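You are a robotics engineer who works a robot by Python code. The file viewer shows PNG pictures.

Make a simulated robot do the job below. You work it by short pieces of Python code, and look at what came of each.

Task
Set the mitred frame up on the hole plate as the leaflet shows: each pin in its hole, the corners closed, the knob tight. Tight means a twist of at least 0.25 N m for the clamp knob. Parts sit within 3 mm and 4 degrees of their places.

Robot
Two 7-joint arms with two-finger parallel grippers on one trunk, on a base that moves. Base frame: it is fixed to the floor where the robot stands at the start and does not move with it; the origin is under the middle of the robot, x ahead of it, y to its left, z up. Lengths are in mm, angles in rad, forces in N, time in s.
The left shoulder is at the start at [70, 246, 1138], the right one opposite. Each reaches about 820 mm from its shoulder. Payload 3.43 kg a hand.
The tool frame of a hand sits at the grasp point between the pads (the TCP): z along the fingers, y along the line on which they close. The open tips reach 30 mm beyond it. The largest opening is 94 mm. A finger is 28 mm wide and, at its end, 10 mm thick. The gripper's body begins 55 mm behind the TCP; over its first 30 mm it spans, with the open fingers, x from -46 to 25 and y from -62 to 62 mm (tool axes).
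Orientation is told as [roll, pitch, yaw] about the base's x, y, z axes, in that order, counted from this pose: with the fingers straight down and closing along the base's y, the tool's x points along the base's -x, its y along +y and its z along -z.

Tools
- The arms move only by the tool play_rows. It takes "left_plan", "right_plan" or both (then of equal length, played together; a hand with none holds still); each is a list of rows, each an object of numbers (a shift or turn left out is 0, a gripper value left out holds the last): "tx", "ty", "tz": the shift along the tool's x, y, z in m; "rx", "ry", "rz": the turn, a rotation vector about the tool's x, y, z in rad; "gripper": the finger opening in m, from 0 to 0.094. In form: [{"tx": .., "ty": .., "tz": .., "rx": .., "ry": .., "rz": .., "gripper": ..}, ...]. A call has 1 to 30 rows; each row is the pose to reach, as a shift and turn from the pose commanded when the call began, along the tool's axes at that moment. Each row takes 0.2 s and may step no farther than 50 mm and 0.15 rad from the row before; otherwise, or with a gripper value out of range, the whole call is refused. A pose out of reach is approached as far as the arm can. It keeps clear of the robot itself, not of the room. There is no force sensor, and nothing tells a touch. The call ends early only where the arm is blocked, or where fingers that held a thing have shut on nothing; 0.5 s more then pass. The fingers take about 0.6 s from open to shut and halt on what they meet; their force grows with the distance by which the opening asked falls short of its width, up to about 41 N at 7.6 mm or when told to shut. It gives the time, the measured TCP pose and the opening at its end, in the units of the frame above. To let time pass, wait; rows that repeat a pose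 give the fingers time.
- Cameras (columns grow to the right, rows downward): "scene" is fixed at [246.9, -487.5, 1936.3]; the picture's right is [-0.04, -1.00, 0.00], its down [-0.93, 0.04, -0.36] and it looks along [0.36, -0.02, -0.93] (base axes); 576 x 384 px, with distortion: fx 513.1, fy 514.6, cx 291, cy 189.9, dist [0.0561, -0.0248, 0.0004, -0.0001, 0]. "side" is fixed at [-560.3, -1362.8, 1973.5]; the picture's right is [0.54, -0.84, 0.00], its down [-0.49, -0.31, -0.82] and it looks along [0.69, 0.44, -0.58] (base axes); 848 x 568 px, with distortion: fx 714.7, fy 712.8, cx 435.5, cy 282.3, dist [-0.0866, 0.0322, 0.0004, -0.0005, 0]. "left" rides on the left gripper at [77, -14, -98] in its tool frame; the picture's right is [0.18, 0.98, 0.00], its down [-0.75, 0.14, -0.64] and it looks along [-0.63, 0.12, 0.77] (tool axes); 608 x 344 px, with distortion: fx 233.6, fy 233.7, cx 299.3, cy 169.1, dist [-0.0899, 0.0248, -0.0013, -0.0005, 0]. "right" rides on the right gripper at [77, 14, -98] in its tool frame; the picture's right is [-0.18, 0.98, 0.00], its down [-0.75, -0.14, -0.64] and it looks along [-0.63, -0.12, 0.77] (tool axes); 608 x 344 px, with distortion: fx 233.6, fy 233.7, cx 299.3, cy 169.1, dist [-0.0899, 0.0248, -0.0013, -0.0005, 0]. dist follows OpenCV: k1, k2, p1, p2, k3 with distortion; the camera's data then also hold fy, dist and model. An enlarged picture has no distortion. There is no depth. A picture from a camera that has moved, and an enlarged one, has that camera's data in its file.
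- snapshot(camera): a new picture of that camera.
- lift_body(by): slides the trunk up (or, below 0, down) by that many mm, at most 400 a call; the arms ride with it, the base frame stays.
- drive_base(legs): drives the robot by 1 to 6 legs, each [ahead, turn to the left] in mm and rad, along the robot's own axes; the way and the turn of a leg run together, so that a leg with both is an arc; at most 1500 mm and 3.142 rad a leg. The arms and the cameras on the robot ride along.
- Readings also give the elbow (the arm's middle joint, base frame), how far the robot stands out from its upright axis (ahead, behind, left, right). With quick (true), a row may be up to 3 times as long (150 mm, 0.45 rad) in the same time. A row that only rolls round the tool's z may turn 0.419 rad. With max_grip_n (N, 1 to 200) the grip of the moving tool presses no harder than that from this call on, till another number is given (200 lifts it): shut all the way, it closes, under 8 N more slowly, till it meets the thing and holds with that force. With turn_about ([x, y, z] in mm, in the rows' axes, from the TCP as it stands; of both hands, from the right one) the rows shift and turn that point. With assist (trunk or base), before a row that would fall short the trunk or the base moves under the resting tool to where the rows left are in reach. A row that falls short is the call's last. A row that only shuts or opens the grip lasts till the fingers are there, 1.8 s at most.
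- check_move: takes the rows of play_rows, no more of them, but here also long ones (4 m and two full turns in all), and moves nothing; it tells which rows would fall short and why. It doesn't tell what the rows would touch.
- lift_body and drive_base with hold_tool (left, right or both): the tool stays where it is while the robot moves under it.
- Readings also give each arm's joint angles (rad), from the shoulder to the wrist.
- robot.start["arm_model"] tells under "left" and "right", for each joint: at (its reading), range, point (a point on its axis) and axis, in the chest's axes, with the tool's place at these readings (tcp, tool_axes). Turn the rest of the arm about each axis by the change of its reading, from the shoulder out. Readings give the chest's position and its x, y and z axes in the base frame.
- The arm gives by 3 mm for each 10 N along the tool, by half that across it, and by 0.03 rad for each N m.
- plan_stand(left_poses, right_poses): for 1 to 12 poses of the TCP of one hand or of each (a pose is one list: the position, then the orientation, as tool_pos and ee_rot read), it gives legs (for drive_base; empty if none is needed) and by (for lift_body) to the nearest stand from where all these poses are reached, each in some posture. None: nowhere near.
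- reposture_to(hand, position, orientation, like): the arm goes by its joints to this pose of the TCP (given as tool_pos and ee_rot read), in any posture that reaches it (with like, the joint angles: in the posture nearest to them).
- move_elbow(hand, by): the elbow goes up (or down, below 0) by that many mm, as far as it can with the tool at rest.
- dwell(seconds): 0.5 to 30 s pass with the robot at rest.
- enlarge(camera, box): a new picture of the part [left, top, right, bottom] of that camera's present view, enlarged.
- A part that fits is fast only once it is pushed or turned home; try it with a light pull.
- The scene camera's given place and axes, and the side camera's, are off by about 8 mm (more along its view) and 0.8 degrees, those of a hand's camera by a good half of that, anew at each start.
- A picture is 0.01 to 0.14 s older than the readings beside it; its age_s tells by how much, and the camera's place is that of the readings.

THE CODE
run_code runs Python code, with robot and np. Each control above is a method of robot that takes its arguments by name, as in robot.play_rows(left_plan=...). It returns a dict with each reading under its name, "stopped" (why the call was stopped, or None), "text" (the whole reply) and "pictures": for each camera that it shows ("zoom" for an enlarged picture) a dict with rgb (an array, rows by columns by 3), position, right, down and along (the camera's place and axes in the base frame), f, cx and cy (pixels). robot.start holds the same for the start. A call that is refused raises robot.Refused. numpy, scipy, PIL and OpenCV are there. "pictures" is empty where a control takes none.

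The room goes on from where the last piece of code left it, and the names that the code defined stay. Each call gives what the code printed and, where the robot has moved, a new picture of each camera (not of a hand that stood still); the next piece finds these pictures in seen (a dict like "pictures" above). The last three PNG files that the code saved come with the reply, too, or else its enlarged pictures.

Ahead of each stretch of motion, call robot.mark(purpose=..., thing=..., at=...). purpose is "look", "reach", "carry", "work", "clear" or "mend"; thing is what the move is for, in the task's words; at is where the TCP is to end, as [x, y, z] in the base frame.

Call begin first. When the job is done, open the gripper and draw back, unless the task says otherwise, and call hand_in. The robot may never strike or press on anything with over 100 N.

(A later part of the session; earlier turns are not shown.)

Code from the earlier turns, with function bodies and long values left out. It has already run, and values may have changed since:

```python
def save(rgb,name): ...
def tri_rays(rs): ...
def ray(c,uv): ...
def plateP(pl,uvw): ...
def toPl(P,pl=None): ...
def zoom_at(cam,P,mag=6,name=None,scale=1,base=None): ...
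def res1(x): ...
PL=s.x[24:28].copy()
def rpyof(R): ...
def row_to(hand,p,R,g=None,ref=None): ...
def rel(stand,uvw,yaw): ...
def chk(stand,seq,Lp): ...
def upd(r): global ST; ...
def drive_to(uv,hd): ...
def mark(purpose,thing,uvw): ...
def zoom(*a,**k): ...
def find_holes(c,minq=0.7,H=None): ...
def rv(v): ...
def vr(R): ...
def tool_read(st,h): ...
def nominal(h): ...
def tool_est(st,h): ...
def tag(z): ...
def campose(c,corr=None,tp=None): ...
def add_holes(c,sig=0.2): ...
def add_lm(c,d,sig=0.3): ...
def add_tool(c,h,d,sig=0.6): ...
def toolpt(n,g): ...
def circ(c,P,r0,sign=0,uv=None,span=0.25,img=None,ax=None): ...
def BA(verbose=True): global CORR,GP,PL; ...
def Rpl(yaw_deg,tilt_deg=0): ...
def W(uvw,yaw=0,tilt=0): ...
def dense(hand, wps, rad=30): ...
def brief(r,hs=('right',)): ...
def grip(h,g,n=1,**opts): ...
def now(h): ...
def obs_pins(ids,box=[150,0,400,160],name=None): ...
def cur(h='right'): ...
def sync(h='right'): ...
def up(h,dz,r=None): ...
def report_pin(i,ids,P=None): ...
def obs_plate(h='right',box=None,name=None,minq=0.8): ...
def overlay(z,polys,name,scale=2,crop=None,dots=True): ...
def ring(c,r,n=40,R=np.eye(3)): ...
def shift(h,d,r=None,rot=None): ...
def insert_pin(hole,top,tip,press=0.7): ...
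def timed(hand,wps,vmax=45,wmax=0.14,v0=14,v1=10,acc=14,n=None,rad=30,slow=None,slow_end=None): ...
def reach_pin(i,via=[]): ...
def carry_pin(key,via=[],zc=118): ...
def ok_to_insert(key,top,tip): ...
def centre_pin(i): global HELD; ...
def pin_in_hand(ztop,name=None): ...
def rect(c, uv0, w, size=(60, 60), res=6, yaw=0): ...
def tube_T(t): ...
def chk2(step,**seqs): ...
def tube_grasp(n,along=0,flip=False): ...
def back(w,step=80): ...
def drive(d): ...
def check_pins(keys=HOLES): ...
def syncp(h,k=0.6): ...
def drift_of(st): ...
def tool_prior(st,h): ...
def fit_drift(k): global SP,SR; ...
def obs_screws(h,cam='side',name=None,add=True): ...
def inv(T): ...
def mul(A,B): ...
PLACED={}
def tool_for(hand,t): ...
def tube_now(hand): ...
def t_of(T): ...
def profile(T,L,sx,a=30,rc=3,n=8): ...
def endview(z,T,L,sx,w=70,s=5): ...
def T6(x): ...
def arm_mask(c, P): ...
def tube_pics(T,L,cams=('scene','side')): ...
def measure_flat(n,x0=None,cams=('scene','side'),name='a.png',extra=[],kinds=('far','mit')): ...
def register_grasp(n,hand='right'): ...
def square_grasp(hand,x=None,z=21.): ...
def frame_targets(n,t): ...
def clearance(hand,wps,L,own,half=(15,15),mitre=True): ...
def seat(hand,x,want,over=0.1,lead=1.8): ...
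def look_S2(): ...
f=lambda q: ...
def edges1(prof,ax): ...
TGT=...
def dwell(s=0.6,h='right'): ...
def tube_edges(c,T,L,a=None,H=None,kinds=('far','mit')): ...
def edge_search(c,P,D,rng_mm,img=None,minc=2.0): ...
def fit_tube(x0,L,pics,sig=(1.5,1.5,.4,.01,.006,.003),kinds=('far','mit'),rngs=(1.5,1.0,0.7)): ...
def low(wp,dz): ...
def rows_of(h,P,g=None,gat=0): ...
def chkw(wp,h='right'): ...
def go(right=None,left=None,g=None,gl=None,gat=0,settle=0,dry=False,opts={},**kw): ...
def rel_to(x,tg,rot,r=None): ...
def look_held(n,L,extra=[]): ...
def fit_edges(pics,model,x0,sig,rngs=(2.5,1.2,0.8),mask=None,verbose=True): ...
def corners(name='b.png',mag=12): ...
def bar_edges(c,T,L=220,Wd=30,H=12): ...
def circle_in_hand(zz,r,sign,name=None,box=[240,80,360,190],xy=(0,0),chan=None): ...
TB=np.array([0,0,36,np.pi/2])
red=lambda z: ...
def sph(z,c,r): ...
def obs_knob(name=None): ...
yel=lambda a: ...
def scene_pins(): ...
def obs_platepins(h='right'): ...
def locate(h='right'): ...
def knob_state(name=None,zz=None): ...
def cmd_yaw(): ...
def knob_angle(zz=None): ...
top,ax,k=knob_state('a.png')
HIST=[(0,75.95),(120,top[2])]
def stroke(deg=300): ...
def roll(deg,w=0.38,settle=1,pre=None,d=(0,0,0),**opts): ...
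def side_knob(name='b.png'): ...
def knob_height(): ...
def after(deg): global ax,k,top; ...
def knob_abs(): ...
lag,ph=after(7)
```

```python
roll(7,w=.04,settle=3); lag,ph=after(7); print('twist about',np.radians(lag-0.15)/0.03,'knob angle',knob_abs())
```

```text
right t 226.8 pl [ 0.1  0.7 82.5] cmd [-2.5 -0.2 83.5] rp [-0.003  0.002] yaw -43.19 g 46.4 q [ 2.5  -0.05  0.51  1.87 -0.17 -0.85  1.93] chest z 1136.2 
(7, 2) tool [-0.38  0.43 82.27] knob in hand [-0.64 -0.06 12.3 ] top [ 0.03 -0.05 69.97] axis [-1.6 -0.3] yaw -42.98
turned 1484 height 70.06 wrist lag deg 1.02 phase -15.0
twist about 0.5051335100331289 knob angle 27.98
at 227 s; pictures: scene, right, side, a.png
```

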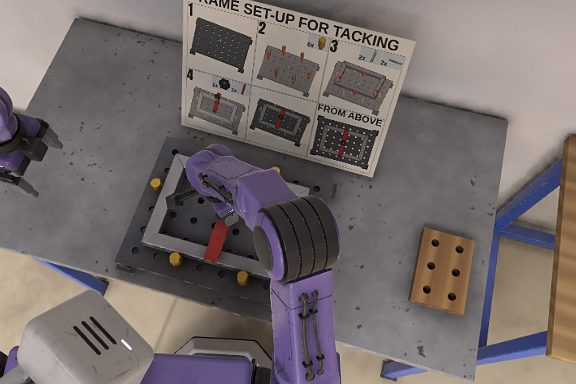

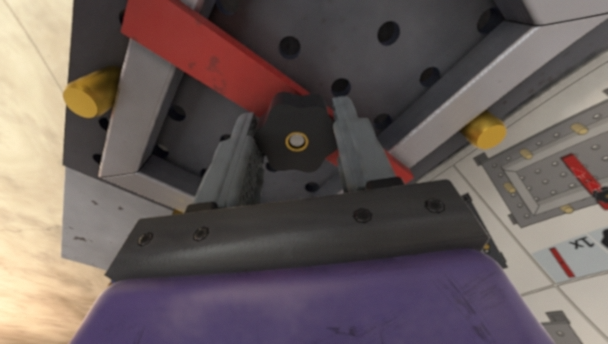

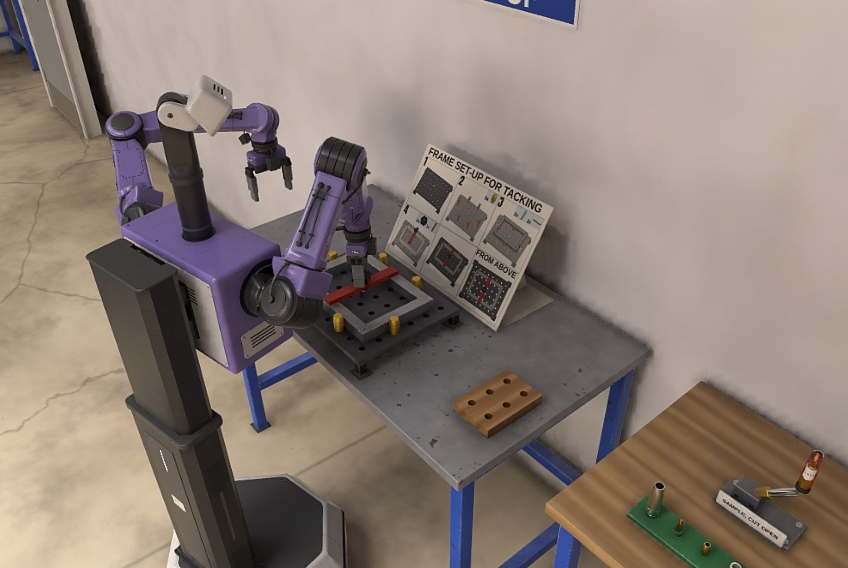

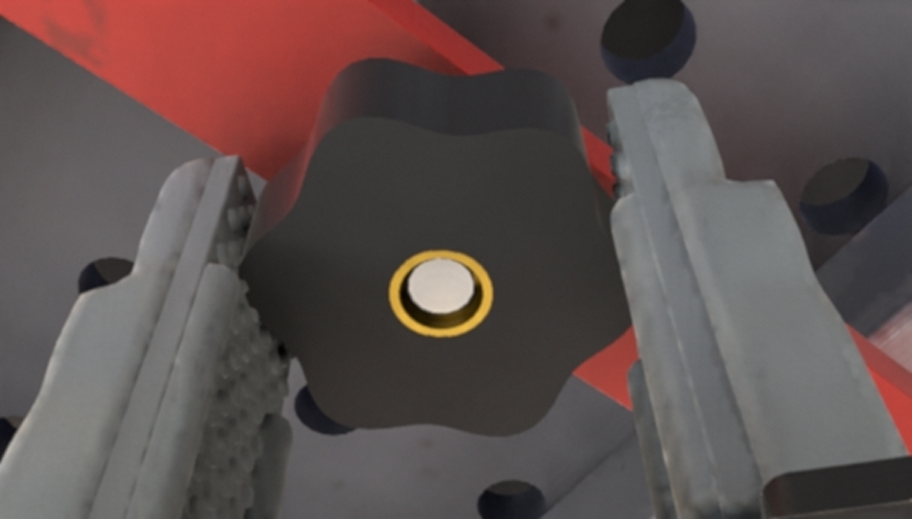

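```python
roll(14,w=.06,settle=3); lag,ph=after(14); print('twist about',np.radians(lag-0.15)/0.03,'knob angle',knob_abs())
def measure_bar(extra=[]):
    T=tube_T(TB); pics=[red(z) for z in tube_pics(T,220)+extra]
    xbar=fit_edges(pics,lambda c,x:bar_edges(c,T6(x),220.4),np.r_[TB,0,0],np.array([1,1,1,.03,1e-2,1e-4]),mask=arm_mask); print('bar',xbar,np.degrees(xbar[3])-90)
measure_bar()
```

```text
right t 228.5 pl [ 0.6  0.  83. ] cmd [-2.5 -0.2 83.5] rp [-0.002  0.004] yaw -56.37 g 46.8 q [ 2.52 -0.09  0.48  1.86 -0.1  -0.83  2.1 ] chest z 1136.6 
(6, 1) tool [-0.35  0.6  82.39] knob in hand [-0.76 -0.07 12.3 ] top [-0.02 -0.05 70.09] axis [-2.9  1.4] yaw -56.25
turned 1498 height 70.15 wrist lag deg 1.75 phase -18.0
twist about 0.9301177673264136 knob angle 38.25
n [1, 47, 75, 77] med 0.131 inl 0.81
bar [-1.772 -0.207 36.359  1.556  0.008  0.   ] -0.8263305293621528
at 229 s; pictures: scene, right, side, a.png
```

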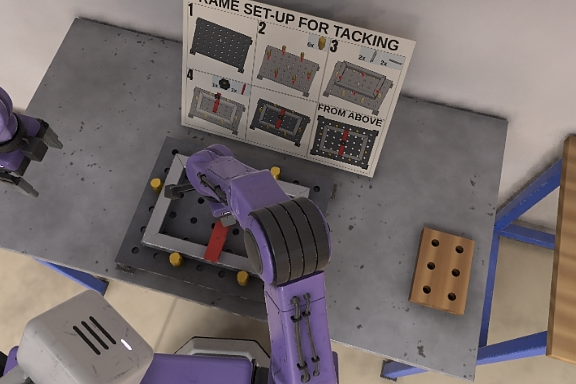

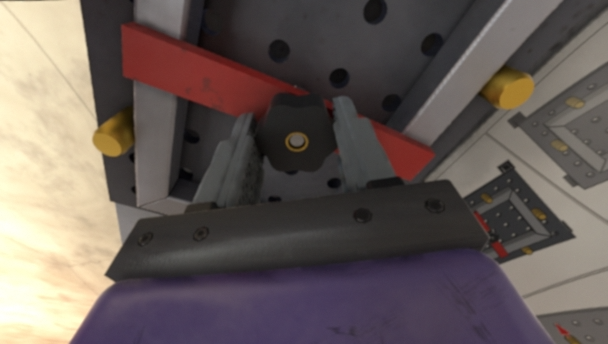

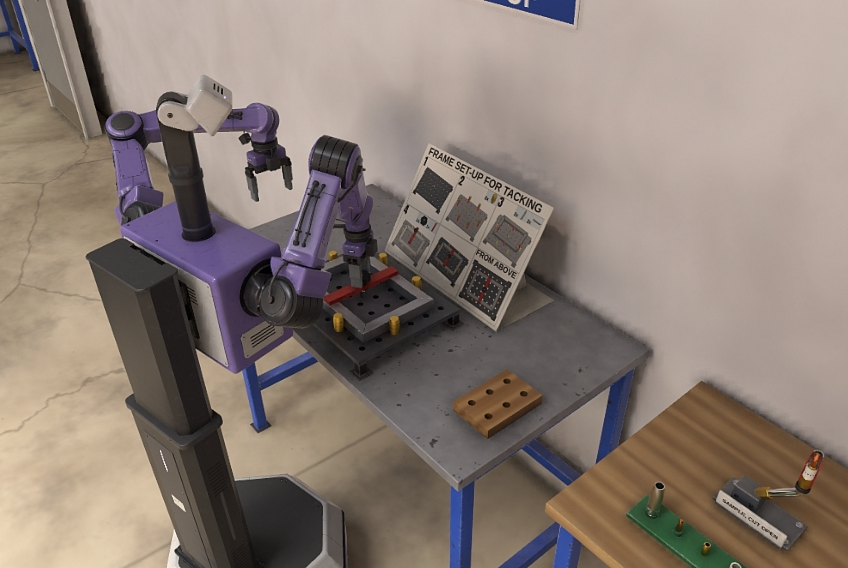

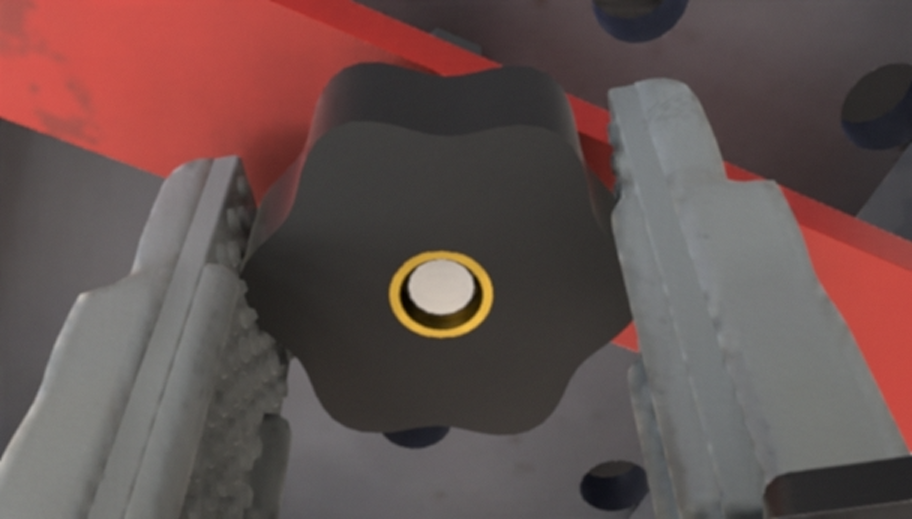

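```python
mark('clear','clamp knob',[60,-440,190]); grip('right',62)
top,ax,k=knob_state(); ph=knob_angle(); print('knob angle after letting go',knob_abs(),'height',knob_height())
go(right=[up('right',60,30),W([60,-440,190],-45)],g=94,gat=2)
scene_pins(); zl=obs_plate('left',[150,100,420,240],minq=0.7); BA(False)
for n in TGT: measure_flat(n,PLACED[n],extra=[zl],name=None)
measure_bar()
P=plateP(PL,[0,0,70]); zs=zoom_at('scene',P,8); zd=zoom_at('side',P,8,'c.png',1.3); r2=[circ(z,P,6.3,-1,span=.2,img=yel(z['rgb'].astype(float))) for z in(zs,zd)]; print('knob',[r[1:] for r in r2],toPl(tri_rays([ray(z,r[0]) for z,r in zip((zs,zd),r2)])[0]))
corners('b.png'); z=zoom('scene',[105,130,345,325]); save(np.clip(rect(z,(0,0),30,(440,330),3)*1.25,0,255),'a.png')
```

```text
right t 229.1 pl [ 0.8  0.2 82.9] cmd [-2.5 -0.2 83.5] rp [-0.002  0.001] yaw -57.86 g 62.3 q [ 2.53 -0.09  0.48  1.86 -0.09 -0.83  2.12] chest z 1136.6 
(6, 1) tool [-0.17  0.87 82.26] knob in hand [-0.92 -0.32 12.3 ] top [ 0.01 -0.07 69.96] axis [-3.4  0.7] yaw -57.73
knob angle after letting go 38.23 height 70.05
right t 232.5 pl [  61.4 -439.   188.5] cmd [  60. -440.  190.] rp [ 0.001 -0.003] yaw -45.48 g 93.9 q [ 2.88  0.32 -0.55  1.78  0.16 -1.14  0.78] chest z 1136.3 
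FR [124.9  -74.91] FL [124.84  75.35] L [ 24.79 175.29] R [ -25.21 -174.8 ] 
holes 10
n [40, 39, 74, 74, 21] med 0.059 inl 0.97
T4 off [-0.081 -0.349 -0.     0.468]
n [37, 39, 39, 39, 38] med 0.052 inl 0.91
L off [ 1.058 -1.045  0.    -6.218]
n [51, 47, 23, 23, 72] med 0.05 inl 0.96
S2 off [ 0.727 -0.274  0.     4.66 ]
n [47, 53, 77, 78, 0] med 0.031 inl 0.96
S1 off [ 0.713 -0.376 -0.    -0.788]
n [58, 46, 87, 88] med 0.085 inl 0.89
bar [-0.448  0.489 35.752  1.566  0.     0.   ] -0.2645643237965771
knob [(np.float64(6.320954880724083), 1.0, 10.685574497325455), (np.float64(6.434074738345001), 1.0, 5.659847148613425)] [ 0.118  0.083 69.842]
at 233 s; pictures: scene, right, side, c.png, b.png, a.png
```

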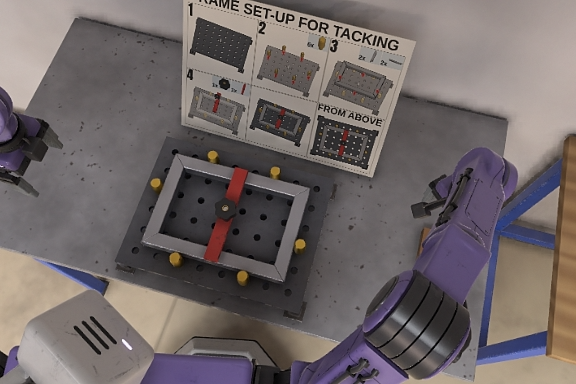

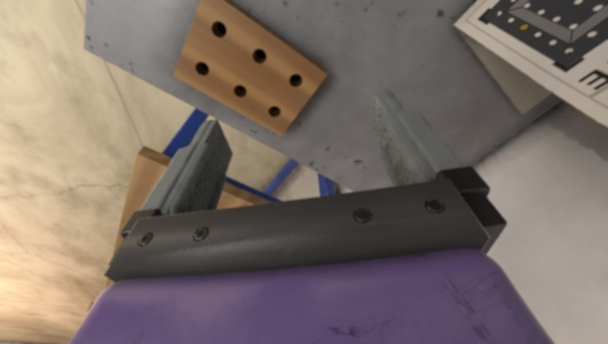

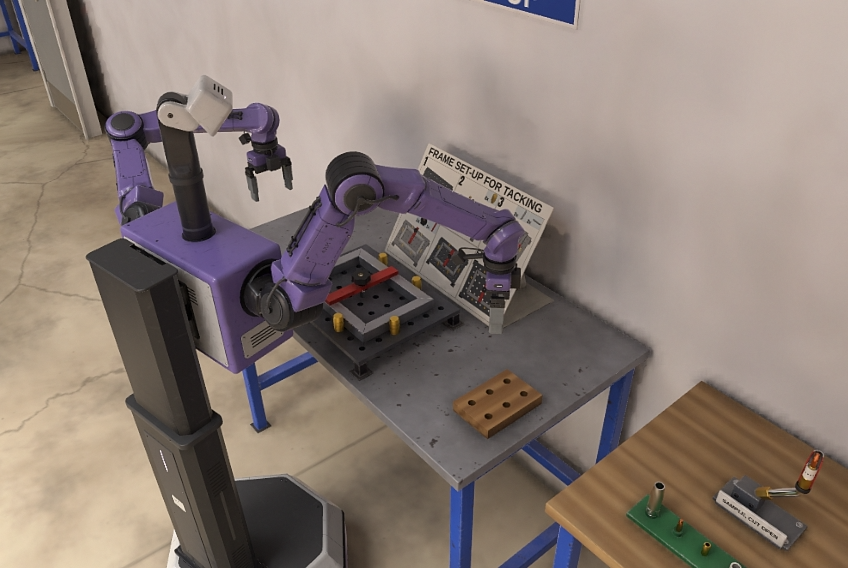

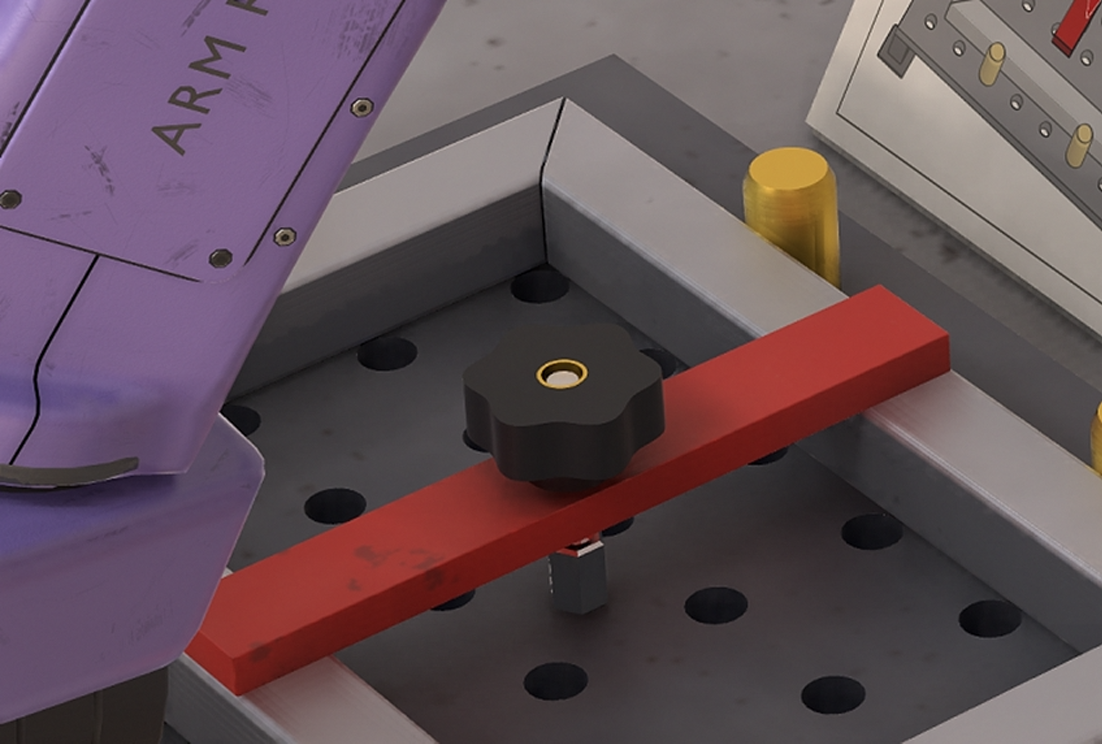

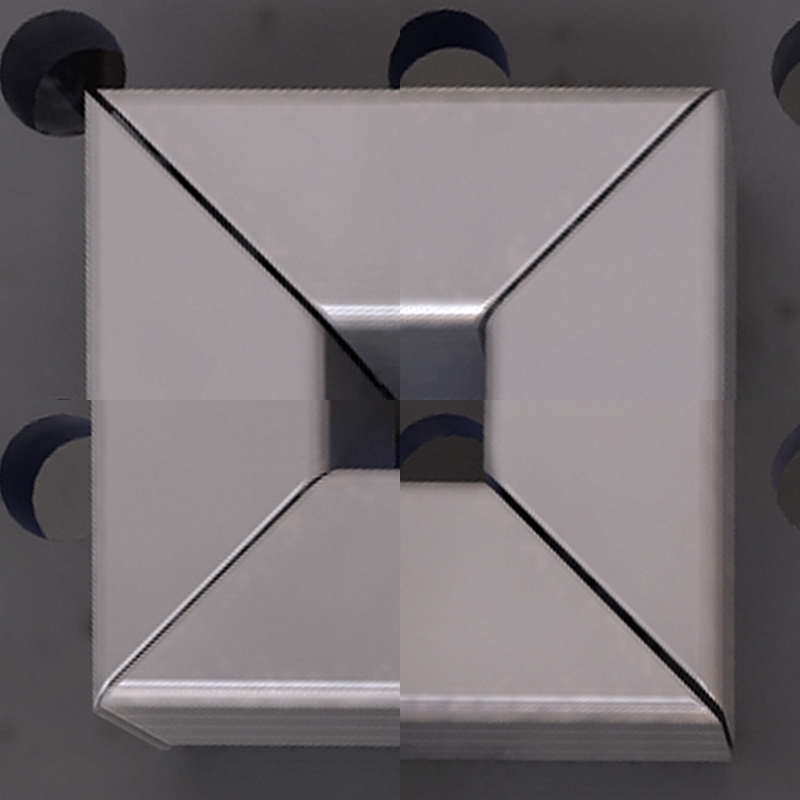

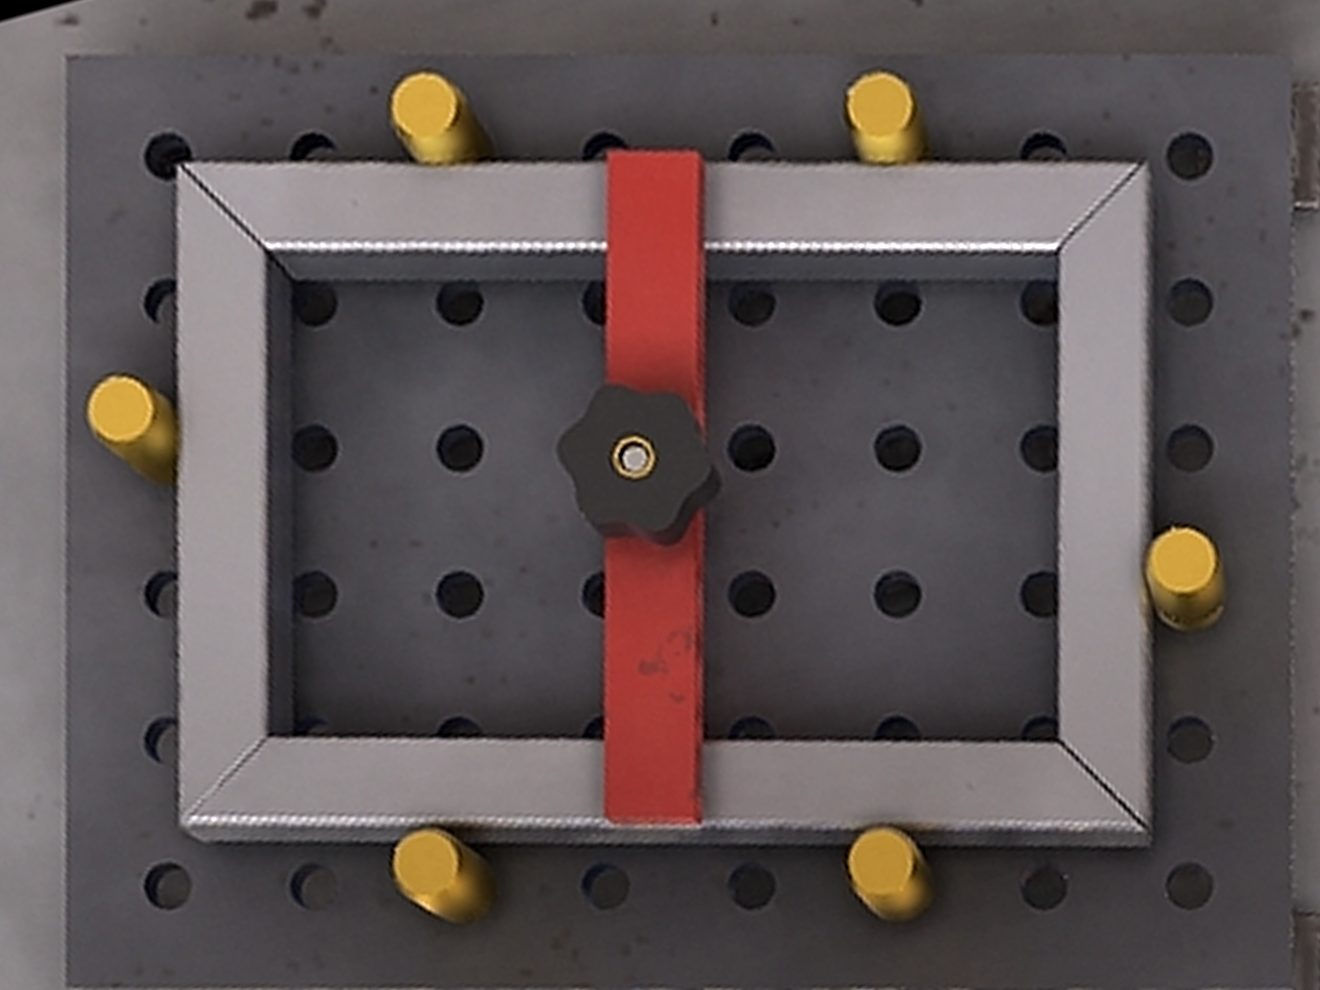

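Request:
hand_in()

```text
Handed in.
```

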